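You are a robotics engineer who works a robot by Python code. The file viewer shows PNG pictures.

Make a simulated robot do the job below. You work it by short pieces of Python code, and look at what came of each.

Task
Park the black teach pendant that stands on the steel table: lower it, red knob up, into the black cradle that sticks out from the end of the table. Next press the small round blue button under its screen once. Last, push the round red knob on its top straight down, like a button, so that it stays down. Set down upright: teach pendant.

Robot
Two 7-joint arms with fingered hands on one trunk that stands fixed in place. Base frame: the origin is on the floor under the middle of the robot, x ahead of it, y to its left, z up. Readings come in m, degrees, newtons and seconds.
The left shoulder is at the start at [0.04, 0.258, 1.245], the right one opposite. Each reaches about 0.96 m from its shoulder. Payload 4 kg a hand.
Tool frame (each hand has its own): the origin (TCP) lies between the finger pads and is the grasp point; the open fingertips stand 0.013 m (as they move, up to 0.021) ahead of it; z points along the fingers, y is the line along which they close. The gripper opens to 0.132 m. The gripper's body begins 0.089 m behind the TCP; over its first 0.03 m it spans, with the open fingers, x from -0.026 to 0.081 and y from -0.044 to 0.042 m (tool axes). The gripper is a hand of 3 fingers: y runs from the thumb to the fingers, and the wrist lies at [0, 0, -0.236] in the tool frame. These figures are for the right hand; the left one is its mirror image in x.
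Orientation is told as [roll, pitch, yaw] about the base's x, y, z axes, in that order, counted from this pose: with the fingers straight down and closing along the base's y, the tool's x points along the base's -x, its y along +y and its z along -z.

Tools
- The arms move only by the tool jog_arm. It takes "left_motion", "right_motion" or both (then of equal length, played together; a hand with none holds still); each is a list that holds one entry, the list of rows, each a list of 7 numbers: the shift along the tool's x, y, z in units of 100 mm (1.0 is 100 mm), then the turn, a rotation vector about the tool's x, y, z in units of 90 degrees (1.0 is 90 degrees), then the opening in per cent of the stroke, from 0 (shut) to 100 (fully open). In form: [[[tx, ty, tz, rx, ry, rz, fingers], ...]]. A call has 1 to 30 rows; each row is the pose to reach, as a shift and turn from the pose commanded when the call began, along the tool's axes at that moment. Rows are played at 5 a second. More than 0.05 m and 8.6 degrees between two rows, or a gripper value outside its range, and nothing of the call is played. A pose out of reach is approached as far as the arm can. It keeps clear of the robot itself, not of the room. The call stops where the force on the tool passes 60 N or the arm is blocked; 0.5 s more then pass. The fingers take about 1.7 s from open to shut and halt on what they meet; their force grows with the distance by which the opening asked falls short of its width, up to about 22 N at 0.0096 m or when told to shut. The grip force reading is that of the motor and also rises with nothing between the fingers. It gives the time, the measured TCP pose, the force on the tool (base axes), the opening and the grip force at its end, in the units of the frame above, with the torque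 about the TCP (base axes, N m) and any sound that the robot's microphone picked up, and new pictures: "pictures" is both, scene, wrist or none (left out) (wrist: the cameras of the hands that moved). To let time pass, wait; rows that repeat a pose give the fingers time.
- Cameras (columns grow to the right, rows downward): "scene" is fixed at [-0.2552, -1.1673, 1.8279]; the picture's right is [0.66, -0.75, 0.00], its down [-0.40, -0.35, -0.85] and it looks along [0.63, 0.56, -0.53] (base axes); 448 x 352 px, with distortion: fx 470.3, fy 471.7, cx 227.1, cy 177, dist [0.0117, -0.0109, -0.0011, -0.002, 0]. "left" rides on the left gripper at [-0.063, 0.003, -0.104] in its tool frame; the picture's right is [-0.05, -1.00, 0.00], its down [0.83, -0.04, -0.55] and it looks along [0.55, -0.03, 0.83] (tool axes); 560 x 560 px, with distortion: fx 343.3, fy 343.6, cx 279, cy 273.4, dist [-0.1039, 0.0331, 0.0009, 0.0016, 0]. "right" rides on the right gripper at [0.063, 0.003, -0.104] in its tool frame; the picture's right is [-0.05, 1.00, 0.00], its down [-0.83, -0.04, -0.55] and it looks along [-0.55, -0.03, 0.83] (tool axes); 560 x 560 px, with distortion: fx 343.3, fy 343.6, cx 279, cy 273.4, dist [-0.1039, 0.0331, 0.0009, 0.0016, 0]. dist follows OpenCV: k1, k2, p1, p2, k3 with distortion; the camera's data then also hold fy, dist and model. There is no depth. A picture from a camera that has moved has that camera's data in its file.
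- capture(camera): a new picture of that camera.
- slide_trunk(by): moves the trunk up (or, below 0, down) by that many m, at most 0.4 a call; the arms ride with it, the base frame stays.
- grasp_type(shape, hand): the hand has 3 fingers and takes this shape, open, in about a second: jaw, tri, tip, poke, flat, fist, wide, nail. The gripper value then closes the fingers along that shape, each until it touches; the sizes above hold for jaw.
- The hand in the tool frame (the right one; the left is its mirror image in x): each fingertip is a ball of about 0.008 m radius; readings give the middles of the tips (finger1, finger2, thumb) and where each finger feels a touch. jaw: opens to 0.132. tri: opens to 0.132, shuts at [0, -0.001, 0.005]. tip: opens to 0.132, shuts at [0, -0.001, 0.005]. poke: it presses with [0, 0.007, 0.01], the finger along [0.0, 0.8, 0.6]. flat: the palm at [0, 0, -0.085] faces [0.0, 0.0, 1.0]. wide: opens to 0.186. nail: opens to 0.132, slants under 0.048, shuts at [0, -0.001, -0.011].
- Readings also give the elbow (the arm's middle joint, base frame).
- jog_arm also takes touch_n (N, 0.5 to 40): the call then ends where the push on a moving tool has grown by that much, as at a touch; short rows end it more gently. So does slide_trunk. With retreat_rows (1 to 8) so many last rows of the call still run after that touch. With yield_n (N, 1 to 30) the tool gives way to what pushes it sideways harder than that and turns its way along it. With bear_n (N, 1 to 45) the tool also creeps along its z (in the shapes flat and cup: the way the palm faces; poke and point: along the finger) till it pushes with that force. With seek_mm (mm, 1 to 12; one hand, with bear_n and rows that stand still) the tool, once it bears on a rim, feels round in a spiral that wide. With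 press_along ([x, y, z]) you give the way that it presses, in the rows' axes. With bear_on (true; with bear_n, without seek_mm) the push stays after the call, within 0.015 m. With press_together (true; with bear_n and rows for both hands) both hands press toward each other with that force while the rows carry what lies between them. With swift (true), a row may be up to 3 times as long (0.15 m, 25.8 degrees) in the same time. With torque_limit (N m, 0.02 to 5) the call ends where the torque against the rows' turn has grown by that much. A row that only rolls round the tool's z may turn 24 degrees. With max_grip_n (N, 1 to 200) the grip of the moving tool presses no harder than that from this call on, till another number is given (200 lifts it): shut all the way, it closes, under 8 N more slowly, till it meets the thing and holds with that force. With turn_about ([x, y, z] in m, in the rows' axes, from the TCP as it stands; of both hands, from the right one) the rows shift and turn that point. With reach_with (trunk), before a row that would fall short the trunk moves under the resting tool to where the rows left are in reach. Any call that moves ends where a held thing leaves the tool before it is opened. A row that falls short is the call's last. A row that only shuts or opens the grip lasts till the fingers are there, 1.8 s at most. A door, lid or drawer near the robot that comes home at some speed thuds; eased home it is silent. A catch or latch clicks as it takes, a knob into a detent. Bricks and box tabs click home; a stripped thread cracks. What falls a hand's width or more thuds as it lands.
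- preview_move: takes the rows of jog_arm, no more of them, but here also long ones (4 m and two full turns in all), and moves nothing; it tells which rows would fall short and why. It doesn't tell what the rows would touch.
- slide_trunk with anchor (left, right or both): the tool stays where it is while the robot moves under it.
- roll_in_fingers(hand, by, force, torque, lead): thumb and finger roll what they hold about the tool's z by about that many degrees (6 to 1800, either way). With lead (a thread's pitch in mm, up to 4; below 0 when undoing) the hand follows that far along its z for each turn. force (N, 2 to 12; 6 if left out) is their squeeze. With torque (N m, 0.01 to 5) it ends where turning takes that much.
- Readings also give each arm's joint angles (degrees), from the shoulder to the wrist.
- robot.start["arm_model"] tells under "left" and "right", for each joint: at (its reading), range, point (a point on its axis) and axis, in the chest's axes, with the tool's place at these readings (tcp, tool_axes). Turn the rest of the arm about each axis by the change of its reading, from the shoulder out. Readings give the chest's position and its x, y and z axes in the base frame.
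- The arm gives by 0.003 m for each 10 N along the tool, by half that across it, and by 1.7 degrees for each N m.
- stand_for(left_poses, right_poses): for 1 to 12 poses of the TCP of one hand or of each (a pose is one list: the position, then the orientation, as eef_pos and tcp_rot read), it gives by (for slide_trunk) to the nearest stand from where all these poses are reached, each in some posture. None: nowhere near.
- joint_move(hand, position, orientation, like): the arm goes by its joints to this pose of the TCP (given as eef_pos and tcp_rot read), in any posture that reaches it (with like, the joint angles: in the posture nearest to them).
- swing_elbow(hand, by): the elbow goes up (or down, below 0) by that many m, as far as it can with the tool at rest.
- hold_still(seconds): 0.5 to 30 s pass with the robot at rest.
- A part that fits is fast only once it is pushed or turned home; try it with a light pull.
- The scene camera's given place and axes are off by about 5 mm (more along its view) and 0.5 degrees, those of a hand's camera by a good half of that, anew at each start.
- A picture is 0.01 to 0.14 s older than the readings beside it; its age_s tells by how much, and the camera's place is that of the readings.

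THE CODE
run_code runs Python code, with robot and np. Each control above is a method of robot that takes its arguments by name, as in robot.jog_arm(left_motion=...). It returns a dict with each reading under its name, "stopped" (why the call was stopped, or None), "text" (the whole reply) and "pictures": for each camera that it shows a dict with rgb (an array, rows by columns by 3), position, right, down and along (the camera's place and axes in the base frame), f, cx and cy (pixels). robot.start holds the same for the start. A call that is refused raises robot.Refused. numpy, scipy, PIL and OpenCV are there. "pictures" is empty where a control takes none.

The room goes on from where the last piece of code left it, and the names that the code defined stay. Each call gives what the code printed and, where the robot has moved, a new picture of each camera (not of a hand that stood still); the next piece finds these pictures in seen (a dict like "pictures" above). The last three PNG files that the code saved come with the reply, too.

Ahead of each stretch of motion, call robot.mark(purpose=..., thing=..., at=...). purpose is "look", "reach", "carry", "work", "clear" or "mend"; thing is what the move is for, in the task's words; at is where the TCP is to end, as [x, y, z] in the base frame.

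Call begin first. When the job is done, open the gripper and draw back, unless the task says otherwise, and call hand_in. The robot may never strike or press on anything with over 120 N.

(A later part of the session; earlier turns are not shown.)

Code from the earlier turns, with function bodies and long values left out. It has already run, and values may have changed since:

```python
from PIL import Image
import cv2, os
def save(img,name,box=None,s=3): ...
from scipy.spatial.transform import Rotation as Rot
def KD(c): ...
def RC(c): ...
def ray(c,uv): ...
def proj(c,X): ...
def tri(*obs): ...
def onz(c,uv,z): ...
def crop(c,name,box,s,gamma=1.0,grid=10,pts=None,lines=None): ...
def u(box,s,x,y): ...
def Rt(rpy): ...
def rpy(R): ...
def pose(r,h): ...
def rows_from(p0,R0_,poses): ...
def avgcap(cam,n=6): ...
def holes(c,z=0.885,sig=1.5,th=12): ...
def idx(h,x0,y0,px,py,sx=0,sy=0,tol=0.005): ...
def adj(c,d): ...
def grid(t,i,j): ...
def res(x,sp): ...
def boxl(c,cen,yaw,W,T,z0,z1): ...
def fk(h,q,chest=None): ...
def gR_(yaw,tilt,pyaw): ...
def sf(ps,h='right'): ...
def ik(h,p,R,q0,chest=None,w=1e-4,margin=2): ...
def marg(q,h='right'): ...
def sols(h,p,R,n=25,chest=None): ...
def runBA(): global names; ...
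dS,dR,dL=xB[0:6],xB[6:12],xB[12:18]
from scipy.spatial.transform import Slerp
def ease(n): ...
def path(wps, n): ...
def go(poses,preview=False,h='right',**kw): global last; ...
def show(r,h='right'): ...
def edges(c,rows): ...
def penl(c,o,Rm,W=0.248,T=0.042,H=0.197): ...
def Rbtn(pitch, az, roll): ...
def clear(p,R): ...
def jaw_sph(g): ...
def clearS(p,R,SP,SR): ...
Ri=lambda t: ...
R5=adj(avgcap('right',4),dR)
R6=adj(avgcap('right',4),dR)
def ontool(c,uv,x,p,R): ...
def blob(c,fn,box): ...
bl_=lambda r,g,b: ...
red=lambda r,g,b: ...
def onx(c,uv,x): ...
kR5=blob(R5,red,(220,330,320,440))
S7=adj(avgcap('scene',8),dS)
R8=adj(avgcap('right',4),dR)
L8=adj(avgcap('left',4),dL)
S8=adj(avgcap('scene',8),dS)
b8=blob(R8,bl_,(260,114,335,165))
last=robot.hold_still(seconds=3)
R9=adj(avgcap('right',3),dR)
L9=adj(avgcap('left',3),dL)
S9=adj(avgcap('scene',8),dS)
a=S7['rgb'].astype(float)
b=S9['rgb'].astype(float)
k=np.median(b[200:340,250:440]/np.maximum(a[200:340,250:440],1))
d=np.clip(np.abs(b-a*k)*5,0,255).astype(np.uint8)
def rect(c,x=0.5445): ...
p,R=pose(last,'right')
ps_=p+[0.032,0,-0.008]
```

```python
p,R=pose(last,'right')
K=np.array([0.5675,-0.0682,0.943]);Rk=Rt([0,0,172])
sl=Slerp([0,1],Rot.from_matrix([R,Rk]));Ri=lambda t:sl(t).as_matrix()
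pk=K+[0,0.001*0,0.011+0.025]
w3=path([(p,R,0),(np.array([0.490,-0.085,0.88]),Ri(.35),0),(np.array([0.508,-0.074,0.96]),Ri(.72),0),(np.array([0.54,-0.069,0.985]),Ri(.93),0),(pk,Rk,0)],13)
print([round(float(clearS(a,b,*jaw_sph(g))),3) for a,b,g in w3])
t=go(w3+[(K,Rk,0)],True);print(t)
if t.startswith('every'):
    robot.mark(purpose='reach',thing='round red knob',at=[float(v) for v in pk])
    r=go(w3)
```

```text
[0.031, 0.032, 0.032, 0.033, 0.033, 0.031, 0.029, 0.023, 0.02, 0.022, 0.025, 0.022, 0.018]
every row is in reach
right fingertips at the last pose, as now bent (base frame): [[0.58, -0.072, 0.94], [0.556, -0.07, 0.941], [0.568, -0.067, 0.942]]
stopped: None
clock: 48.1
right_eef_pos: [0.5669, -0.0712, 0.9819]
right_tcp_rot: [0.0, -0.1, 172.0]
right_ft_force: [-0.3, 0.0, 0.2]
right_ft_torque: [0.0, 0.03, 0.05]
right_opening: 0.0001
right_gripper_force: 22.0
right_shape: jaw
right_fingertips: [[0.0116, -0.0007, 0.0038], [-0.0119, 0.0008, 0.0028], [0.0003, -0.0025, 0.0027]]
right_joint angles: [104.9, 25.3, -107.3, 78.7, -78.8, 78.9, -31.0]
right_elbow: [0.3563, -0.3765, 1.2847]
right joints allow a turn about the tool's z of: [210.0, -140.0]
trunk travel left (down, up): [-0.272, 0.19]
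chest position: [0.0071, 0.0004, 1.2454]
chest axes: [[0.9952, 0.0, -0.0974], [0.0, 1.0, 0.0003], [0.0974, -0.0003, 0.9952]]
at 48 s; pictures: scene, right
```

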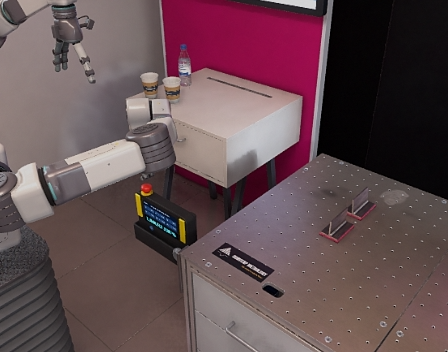

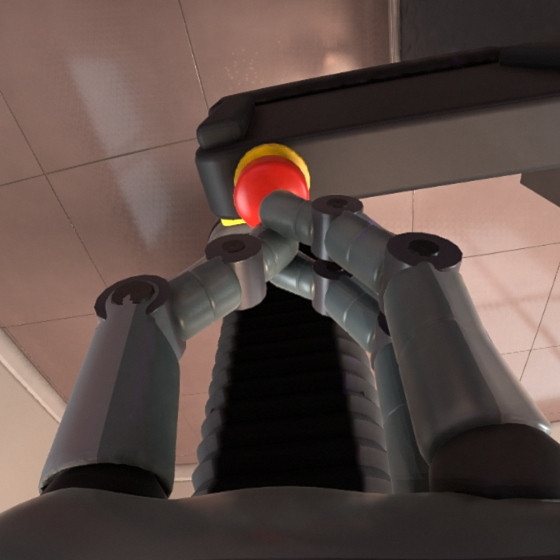

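```python
R10=adj(avgcap('right',4),dR);S10=adj(avgcap('scene',8),dS)
p,R=pose(last,'right')
T=[p+R@np.array(t) for t in last['right_fingertips']];print(np.round(T,4))
k10=blob(R10,red,(220,140,320,240));print(k10)
ks=blob(S10,red,(135,178,160,200));print(ks)
print(tri((R10,(272,194)),(R5,kR5[0]),(S10,ks[0])))
th=np.linspace(0,2*np.pi,40)
circ=lambda c,r:np.c_[c[0]+r*np.cos(th),c[1]+r*np.sin(th),c[2]+0*th]
L=[circ([.5675,-.0682,.938],.018),circ([.5675,-.0682,.930],.018),circ([.5675,-.0682,.918],.0205)]
crop(R10,'a.png',(190,110,360,280),6,0.7,grid=20,lines=[proj(R10,l) for l in L])
crop(S10,'b.png',(125,170,175,215),20,0.7,lines=[proj(S10,l) for l in L],pts=proj(S10,T))
```

```text
[[ 0.5785 -0.0721  0.9781]
 [ 0.555  -0.0703  0.9791]
 [ 0.5675 -0.0688  0.9792]]
((np.float64(265.90009606147936), np.float64(184.5232148575088)), (np.int64(233), np.int64(309), np.int64(155), np.int64(228)), 3123)
((np.float64(145.7948717948718), np.float64(187.71794871794873)), (np.int64(141), np.int64(151), np.int64(184), np.int64(192)), 78)
(array([ 0.5672, -0.0644,  0.9296]), [array([ 0.2, -0.4]), array([-0.4, -1.2]), array([-0.2, -0.1])])
at 48 s; pictures: a.png, b.png
```

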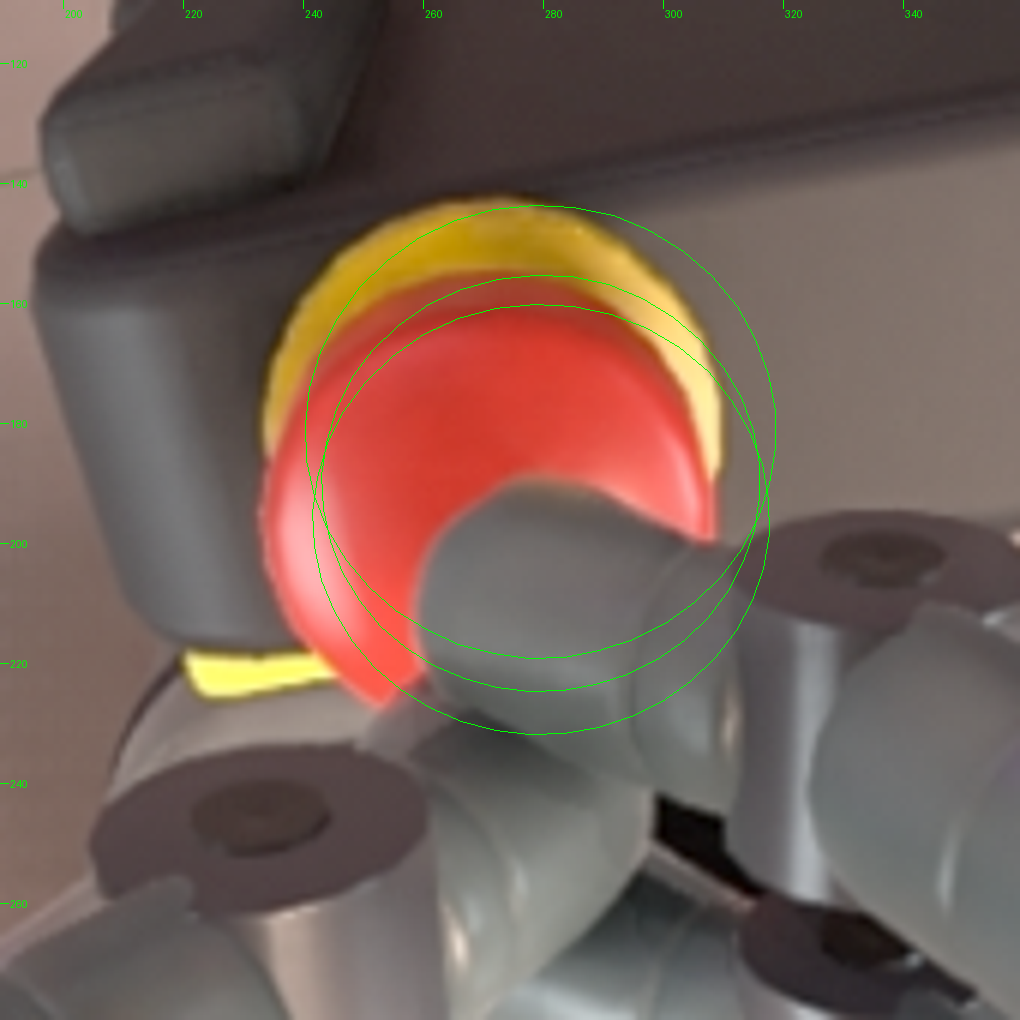

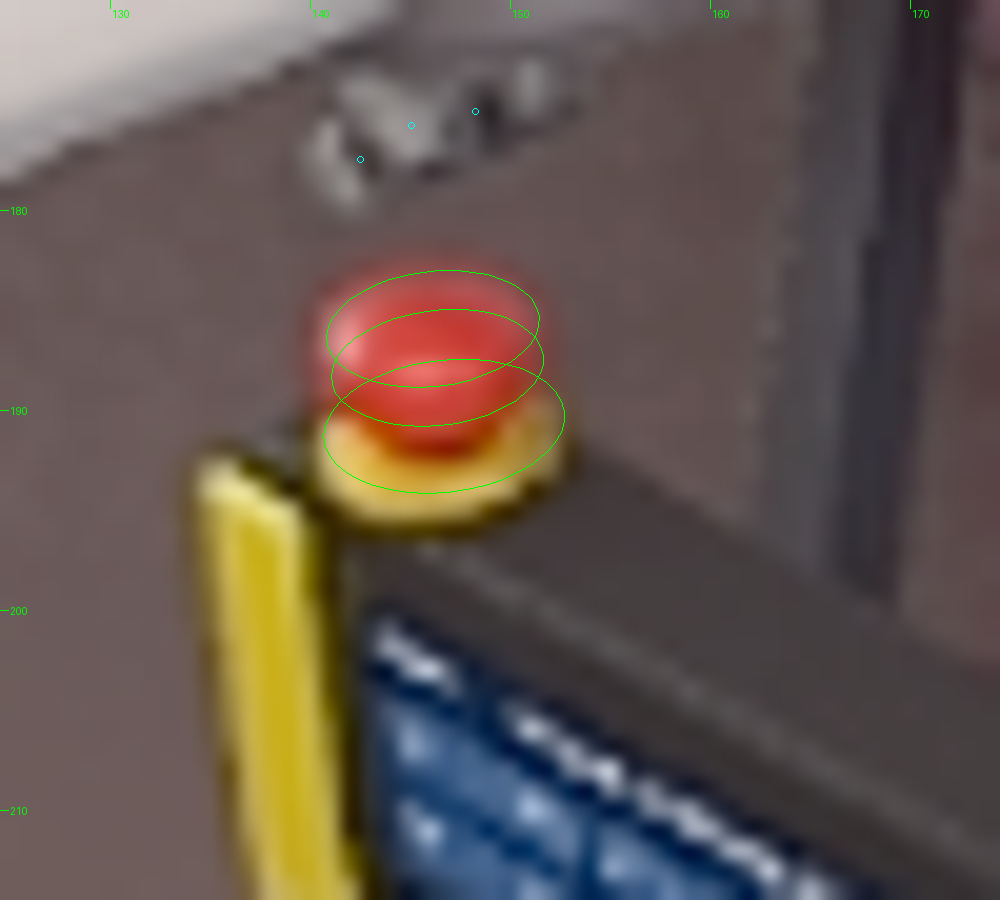

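```python
p,R=pose(last,'right')
off=np.array([0.0005,0.0052,0])
dz=[0.008,0.016,0.023,0.028]+list(np.arange(0.030,0.0565,0.002))
ps=[(p+off*min(1,(i+1)/2)-[0,0,z],Rk,0) for i,z in enumerate(dz)]
e=ps[-1][0]
ps+=[(e+[0,0,0.012],Rk,0),(e+[0,0,0.03],Rk,0),(e+[0,0,0.045],Rk,0)]
robot.mark(purpose='work',thing='round red knob',at=[float(v) for v in p+off-[0,0,0.039]])
r=go(ps,touch_n=25,retreat_rows=3)
R11=adj(avgcap('right',4),dR);S11=adj(avgcap('scene',8),dS)
L=[circ([.5675,-.0645,.936],.0185),circ([.5675,-.0645,.929],.0185),circ([.5675,-.0645,.916],.0205)]
crop(R11,'a.png',(190,110,360,280),6,0.7,grid=20,lines=[proj(R11,l) for l in L])
crop(S10,'b.png',(125,170,200,255),10,0.7);crop(S11,'c.png',(125,170,200,255),10,0.7)
Image.fromarray(np.hstack([np.array(Image.open('b.png')),np.array(Image.open('c.png'))])).save('b.png');os.remove('c.png')
```

```text
stopped: None
clock: 52.7
right_eef_pos: [0.5679, -0.0647, 0.9914]
right_tcp_rot: [-0.1, 0.1, 171.9]
right_ft_force: [0.4, 0.8, 0.0]
right_ft_torque: [0.0, -0.04, 0.0]
right_opening: 0.0001
right_gripper_force: 22.5
right_shape: jaw
right_fingertips: [[0.0116, -0.0002, 0.0028], [-0.0119, -0.0005, 0.0031], [-0.0001, -0.0026, 0.0008]]
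right_joint angles: [106.5, 24.8, -107.4, 78.6, -77.7, 79.2, -30.7]
right_elbow: [0.3602, -0.3743, 1.29]
right joints allow a turn about the tool's z of: [210.0, -140.0]
a touch in row 14; it went on from row 19
trunk travel left (down, up): [-0.27, 0.192]
chest position: [0.0074, 0.0001, 1.242]
chest axes: [[0.995, 0.0, -0.1], [0.0, 1.0, 0.0003], [0.1, -0.0003, 0.995]]
heard: click
at 53 s; pictures: scene, right, a.png, b.png
```

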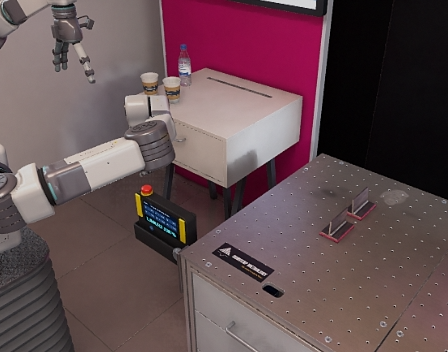

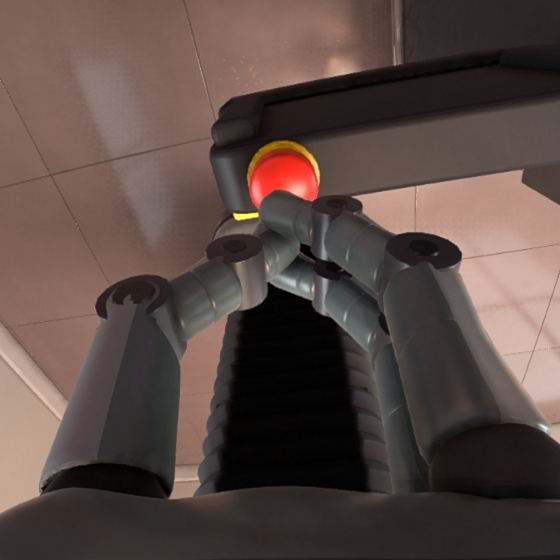

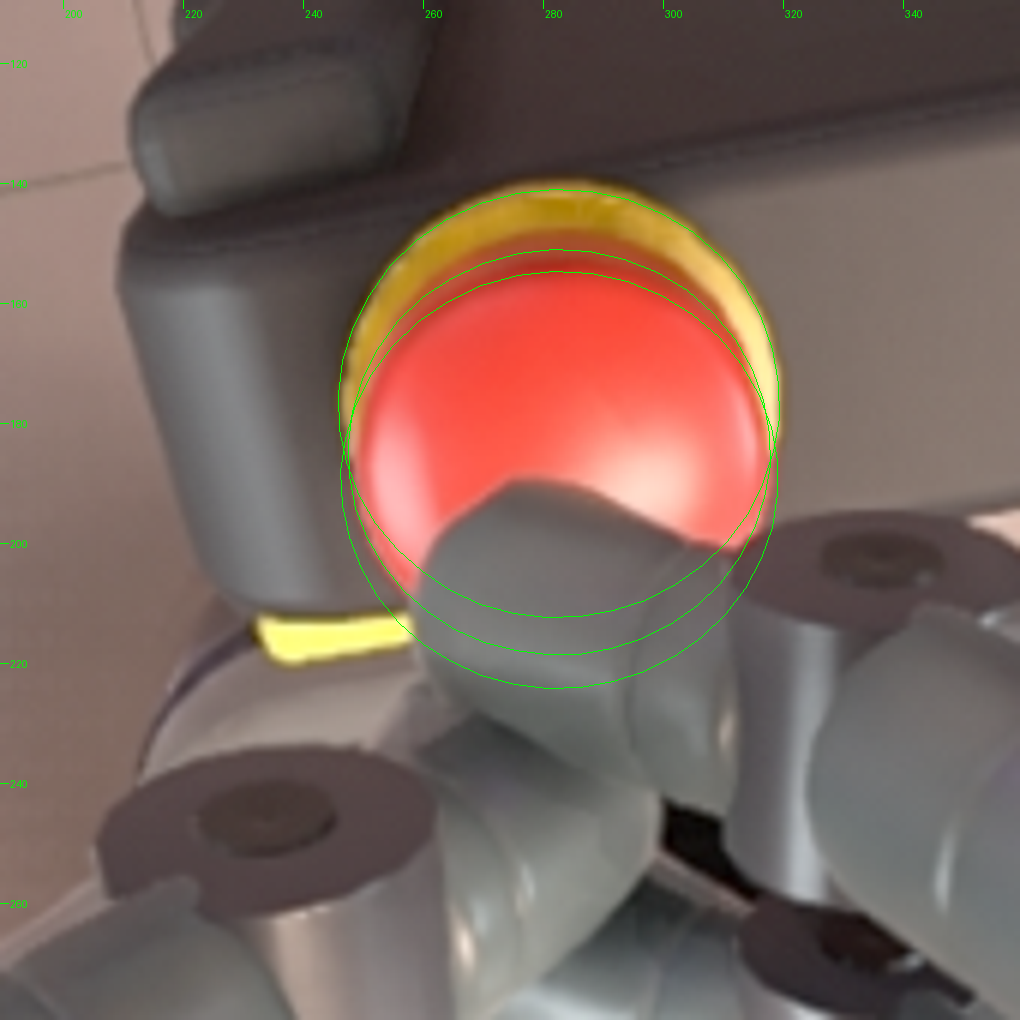

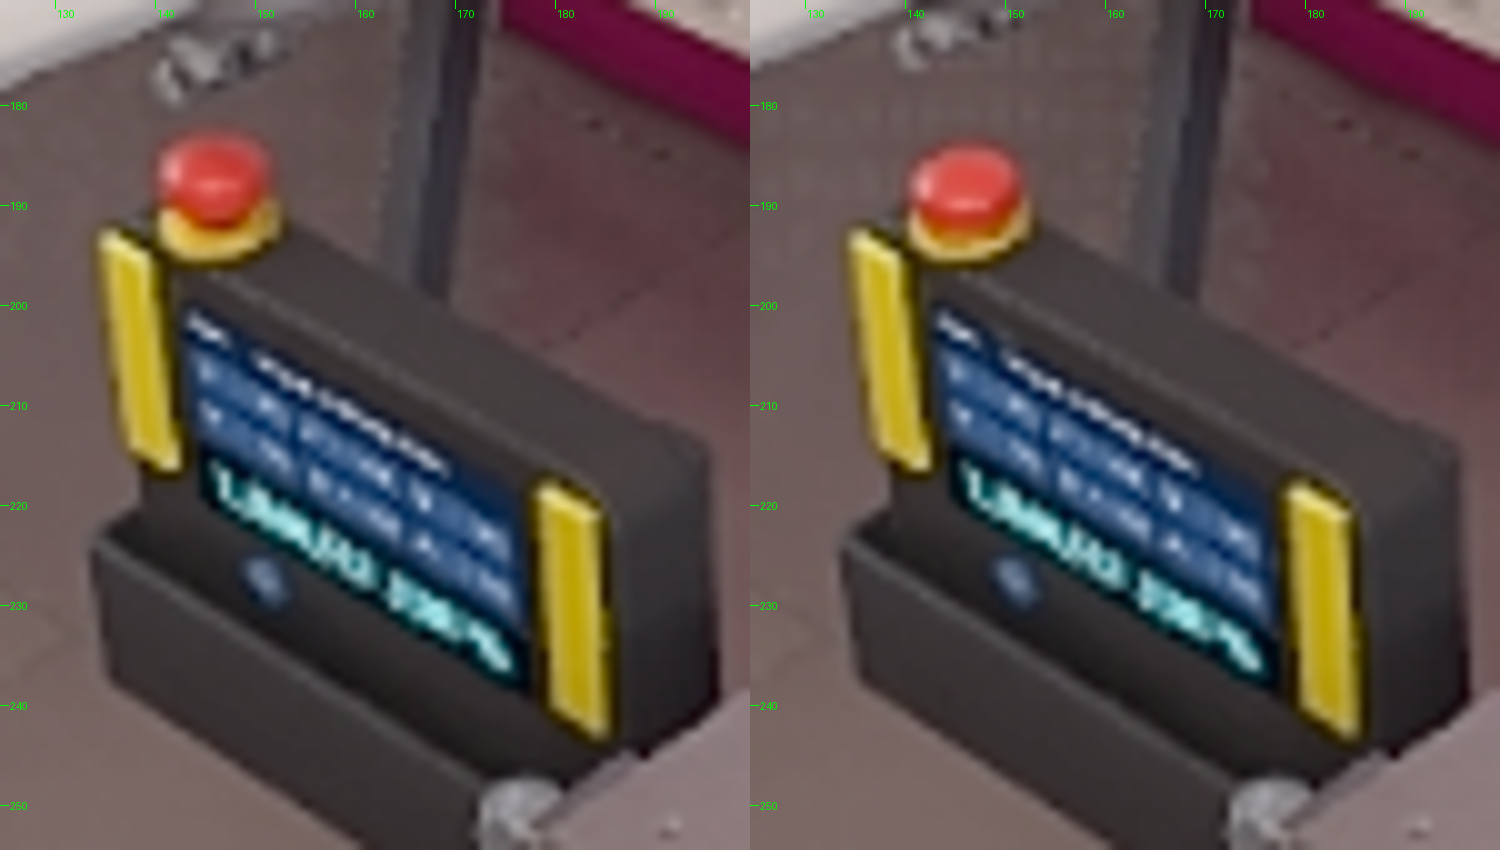

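```python
p,R=pose(last,'right')
pe=np.array([0.50,-0.19,1.05])
w4=path([(p,R,0),(p+[-0.015,-0.03,0.035],R,40),(pe,Rt([0,0,160]),100)],9)
t=go(w4,True);print(t)
if t.startswith('every'):
    robot.mark(purpose='clear',thing='round red knob',at=[float(v) for v in pe])
    r=go(w4)
S12=adj(avgcap('scene',8),dS);L12=adj(avgcap('left',3),dL)
print(blob(S10,red,(135,178,160,200)),blob(S11,red,(135,178,160,200)),blob(S12,red,(135,178,160,200)))
crop(S12,'a.png',(120,170,210,275),10,0.65,lines=penl(S12,np.array([0.5668,-0.1505,0.7145]),np.eye(3)))
crop(L12,'b.png',(270,0,560,130),4,0.7)
```

```text
every row is in reach
right fingertips at the last pose, as now bent (base frame): [[0.512, -0.195, 1.047], [0.489, -0.186, 1.047], [0.501, -0.189, 1.049]]
stopped: None
clock: 55.0
right_eef_pos: [0.4996, -0.1909, 1.051]
right_tcp_rot: [0.0, 0.1, 160.2]
right_ft_force: [-0.1, -0.3, -0.5]
right_ft_torque: [-0.01, -0.01, -0.01]
right_opening: 0.0719
right_gripper_force: 0.1
right_shape: jaw
right_fingertips: [[0.0126, 0.0436, 0.0047], [-0.012, 0.0444, 0.0049], [0.0006, -0.0447, 0.004]]
right_joint angles: [114.5, 48.6, -107.8, 100.2, -78.5, 84.7, -21.1]
right_elbow: [0.2764, -0.4906, 1.3172]
right joints allow a turn about the tool's z of: [200.0, -150.0]
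trunk travel left (down, up): [-0.27, 0.192]
chest position: [0.0048, -0.0019, 1.2473]
chest axes: [[0.9956, 0.0002, -0.094], [0.0, 1.0, 0.0012], [0.094, -0.0012, 0.9956]]
Traceback (most recent call last):
  File "code42", line 10, in <module>
    print(blob(S10,red,(135,178,160,200)),blob(S11,red,(135,178,160,200)),blob(S12,red,(135,178,160,200)))
                                                                          ~~~~^^^^^^^^^^^^^^^^^^^^^^^^^^^
  File "code31", line 4, in blob
    l,n=ndi.label(m);k=1+np.argmax(ndi.sum(m,l,range(1,n+1)));ys,xs=np.nonzero(l==k);return (xs.mean(),ys.mean()),(xs.min(),xs.max(),ys.min(),ys.max()),len(xs)
                         ~~~~~~~~~^^^^^^^^^^^^^^^^^^^^^^^^^^^
ValueError: attempt to get argmax of an empty sequence
at 56 s; pictures: scene, right
```

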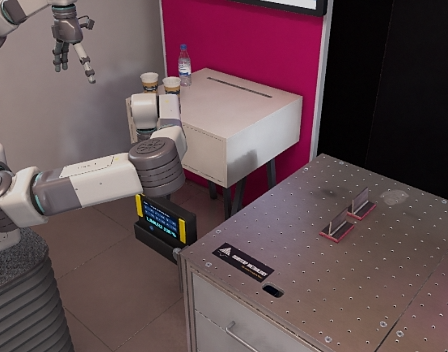

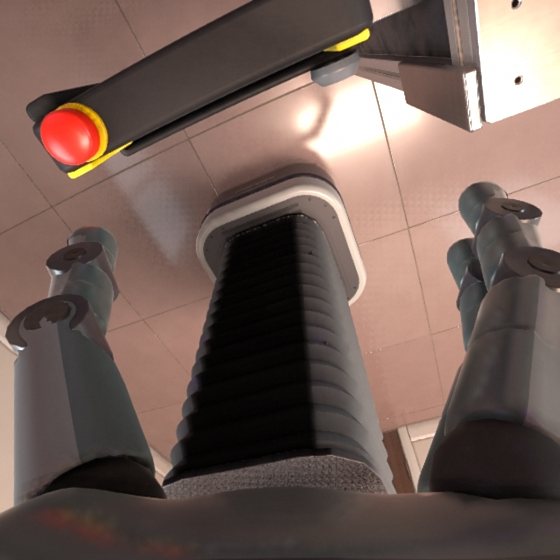

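```python
R12=adj(avgcap('right',4),dR)
k12=blob(R12,red,(30,95,115,180))
print('now',tri((R12,k12[0]),(S11,blob(S11,red,(135,178,160,200))[0])))
print('before',tri((R5,kR5[0]),(S10,ks[0])))
L=[circ([.5675,-.0645,.936],.0185),circ([.5675,-.0645,.9315],.0185),circ([.5675,-.0645,.916],.0205)]
crop(R12,'a.png',(10,75,150,195),7,0.7,grid=20,lines=[proj(R12,l) for l in L])
crop(S12,'b.png',(120,170,210,275),10,0.65,lines=penl(S12,np.array([0.5668,-0.1505,0.7145]),np.eye(3)))
```

```text
now (array([ 0.5697, -0.0631,  0.9216]), [array([-0.4,  0.7]), array([0.2, 0.1])])
before (array([ 0.5672, -0.0645,  0.9296]), [array([-0.5, -1.4]), array([-0.2, -0.1])])
at 56 s; pictures: a.png, b.png
```

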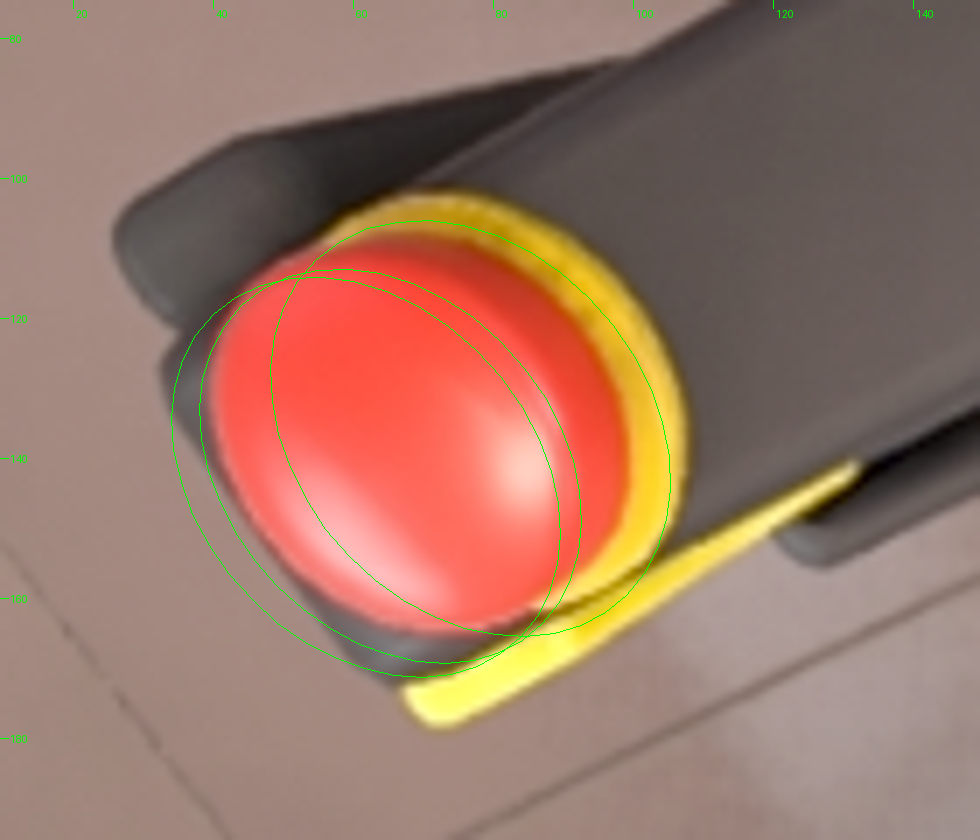

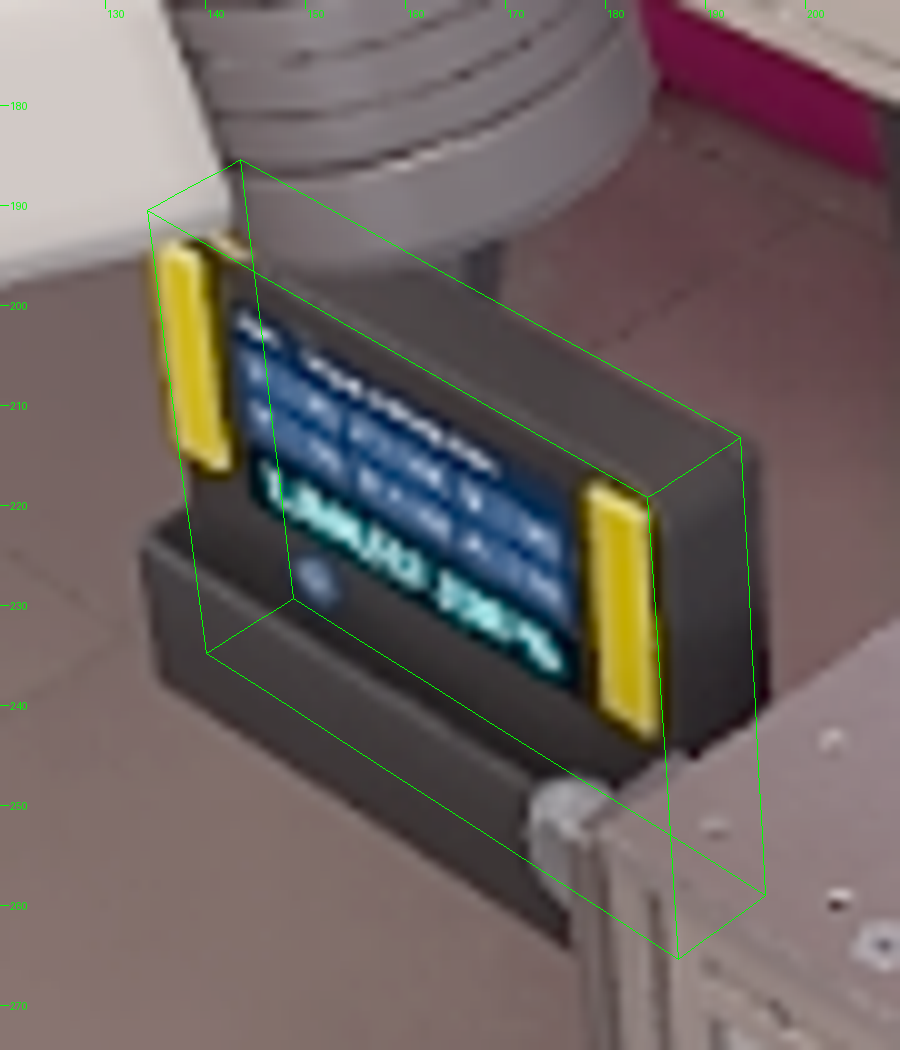

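Request:
hand_in()

```text
Handed in.
```

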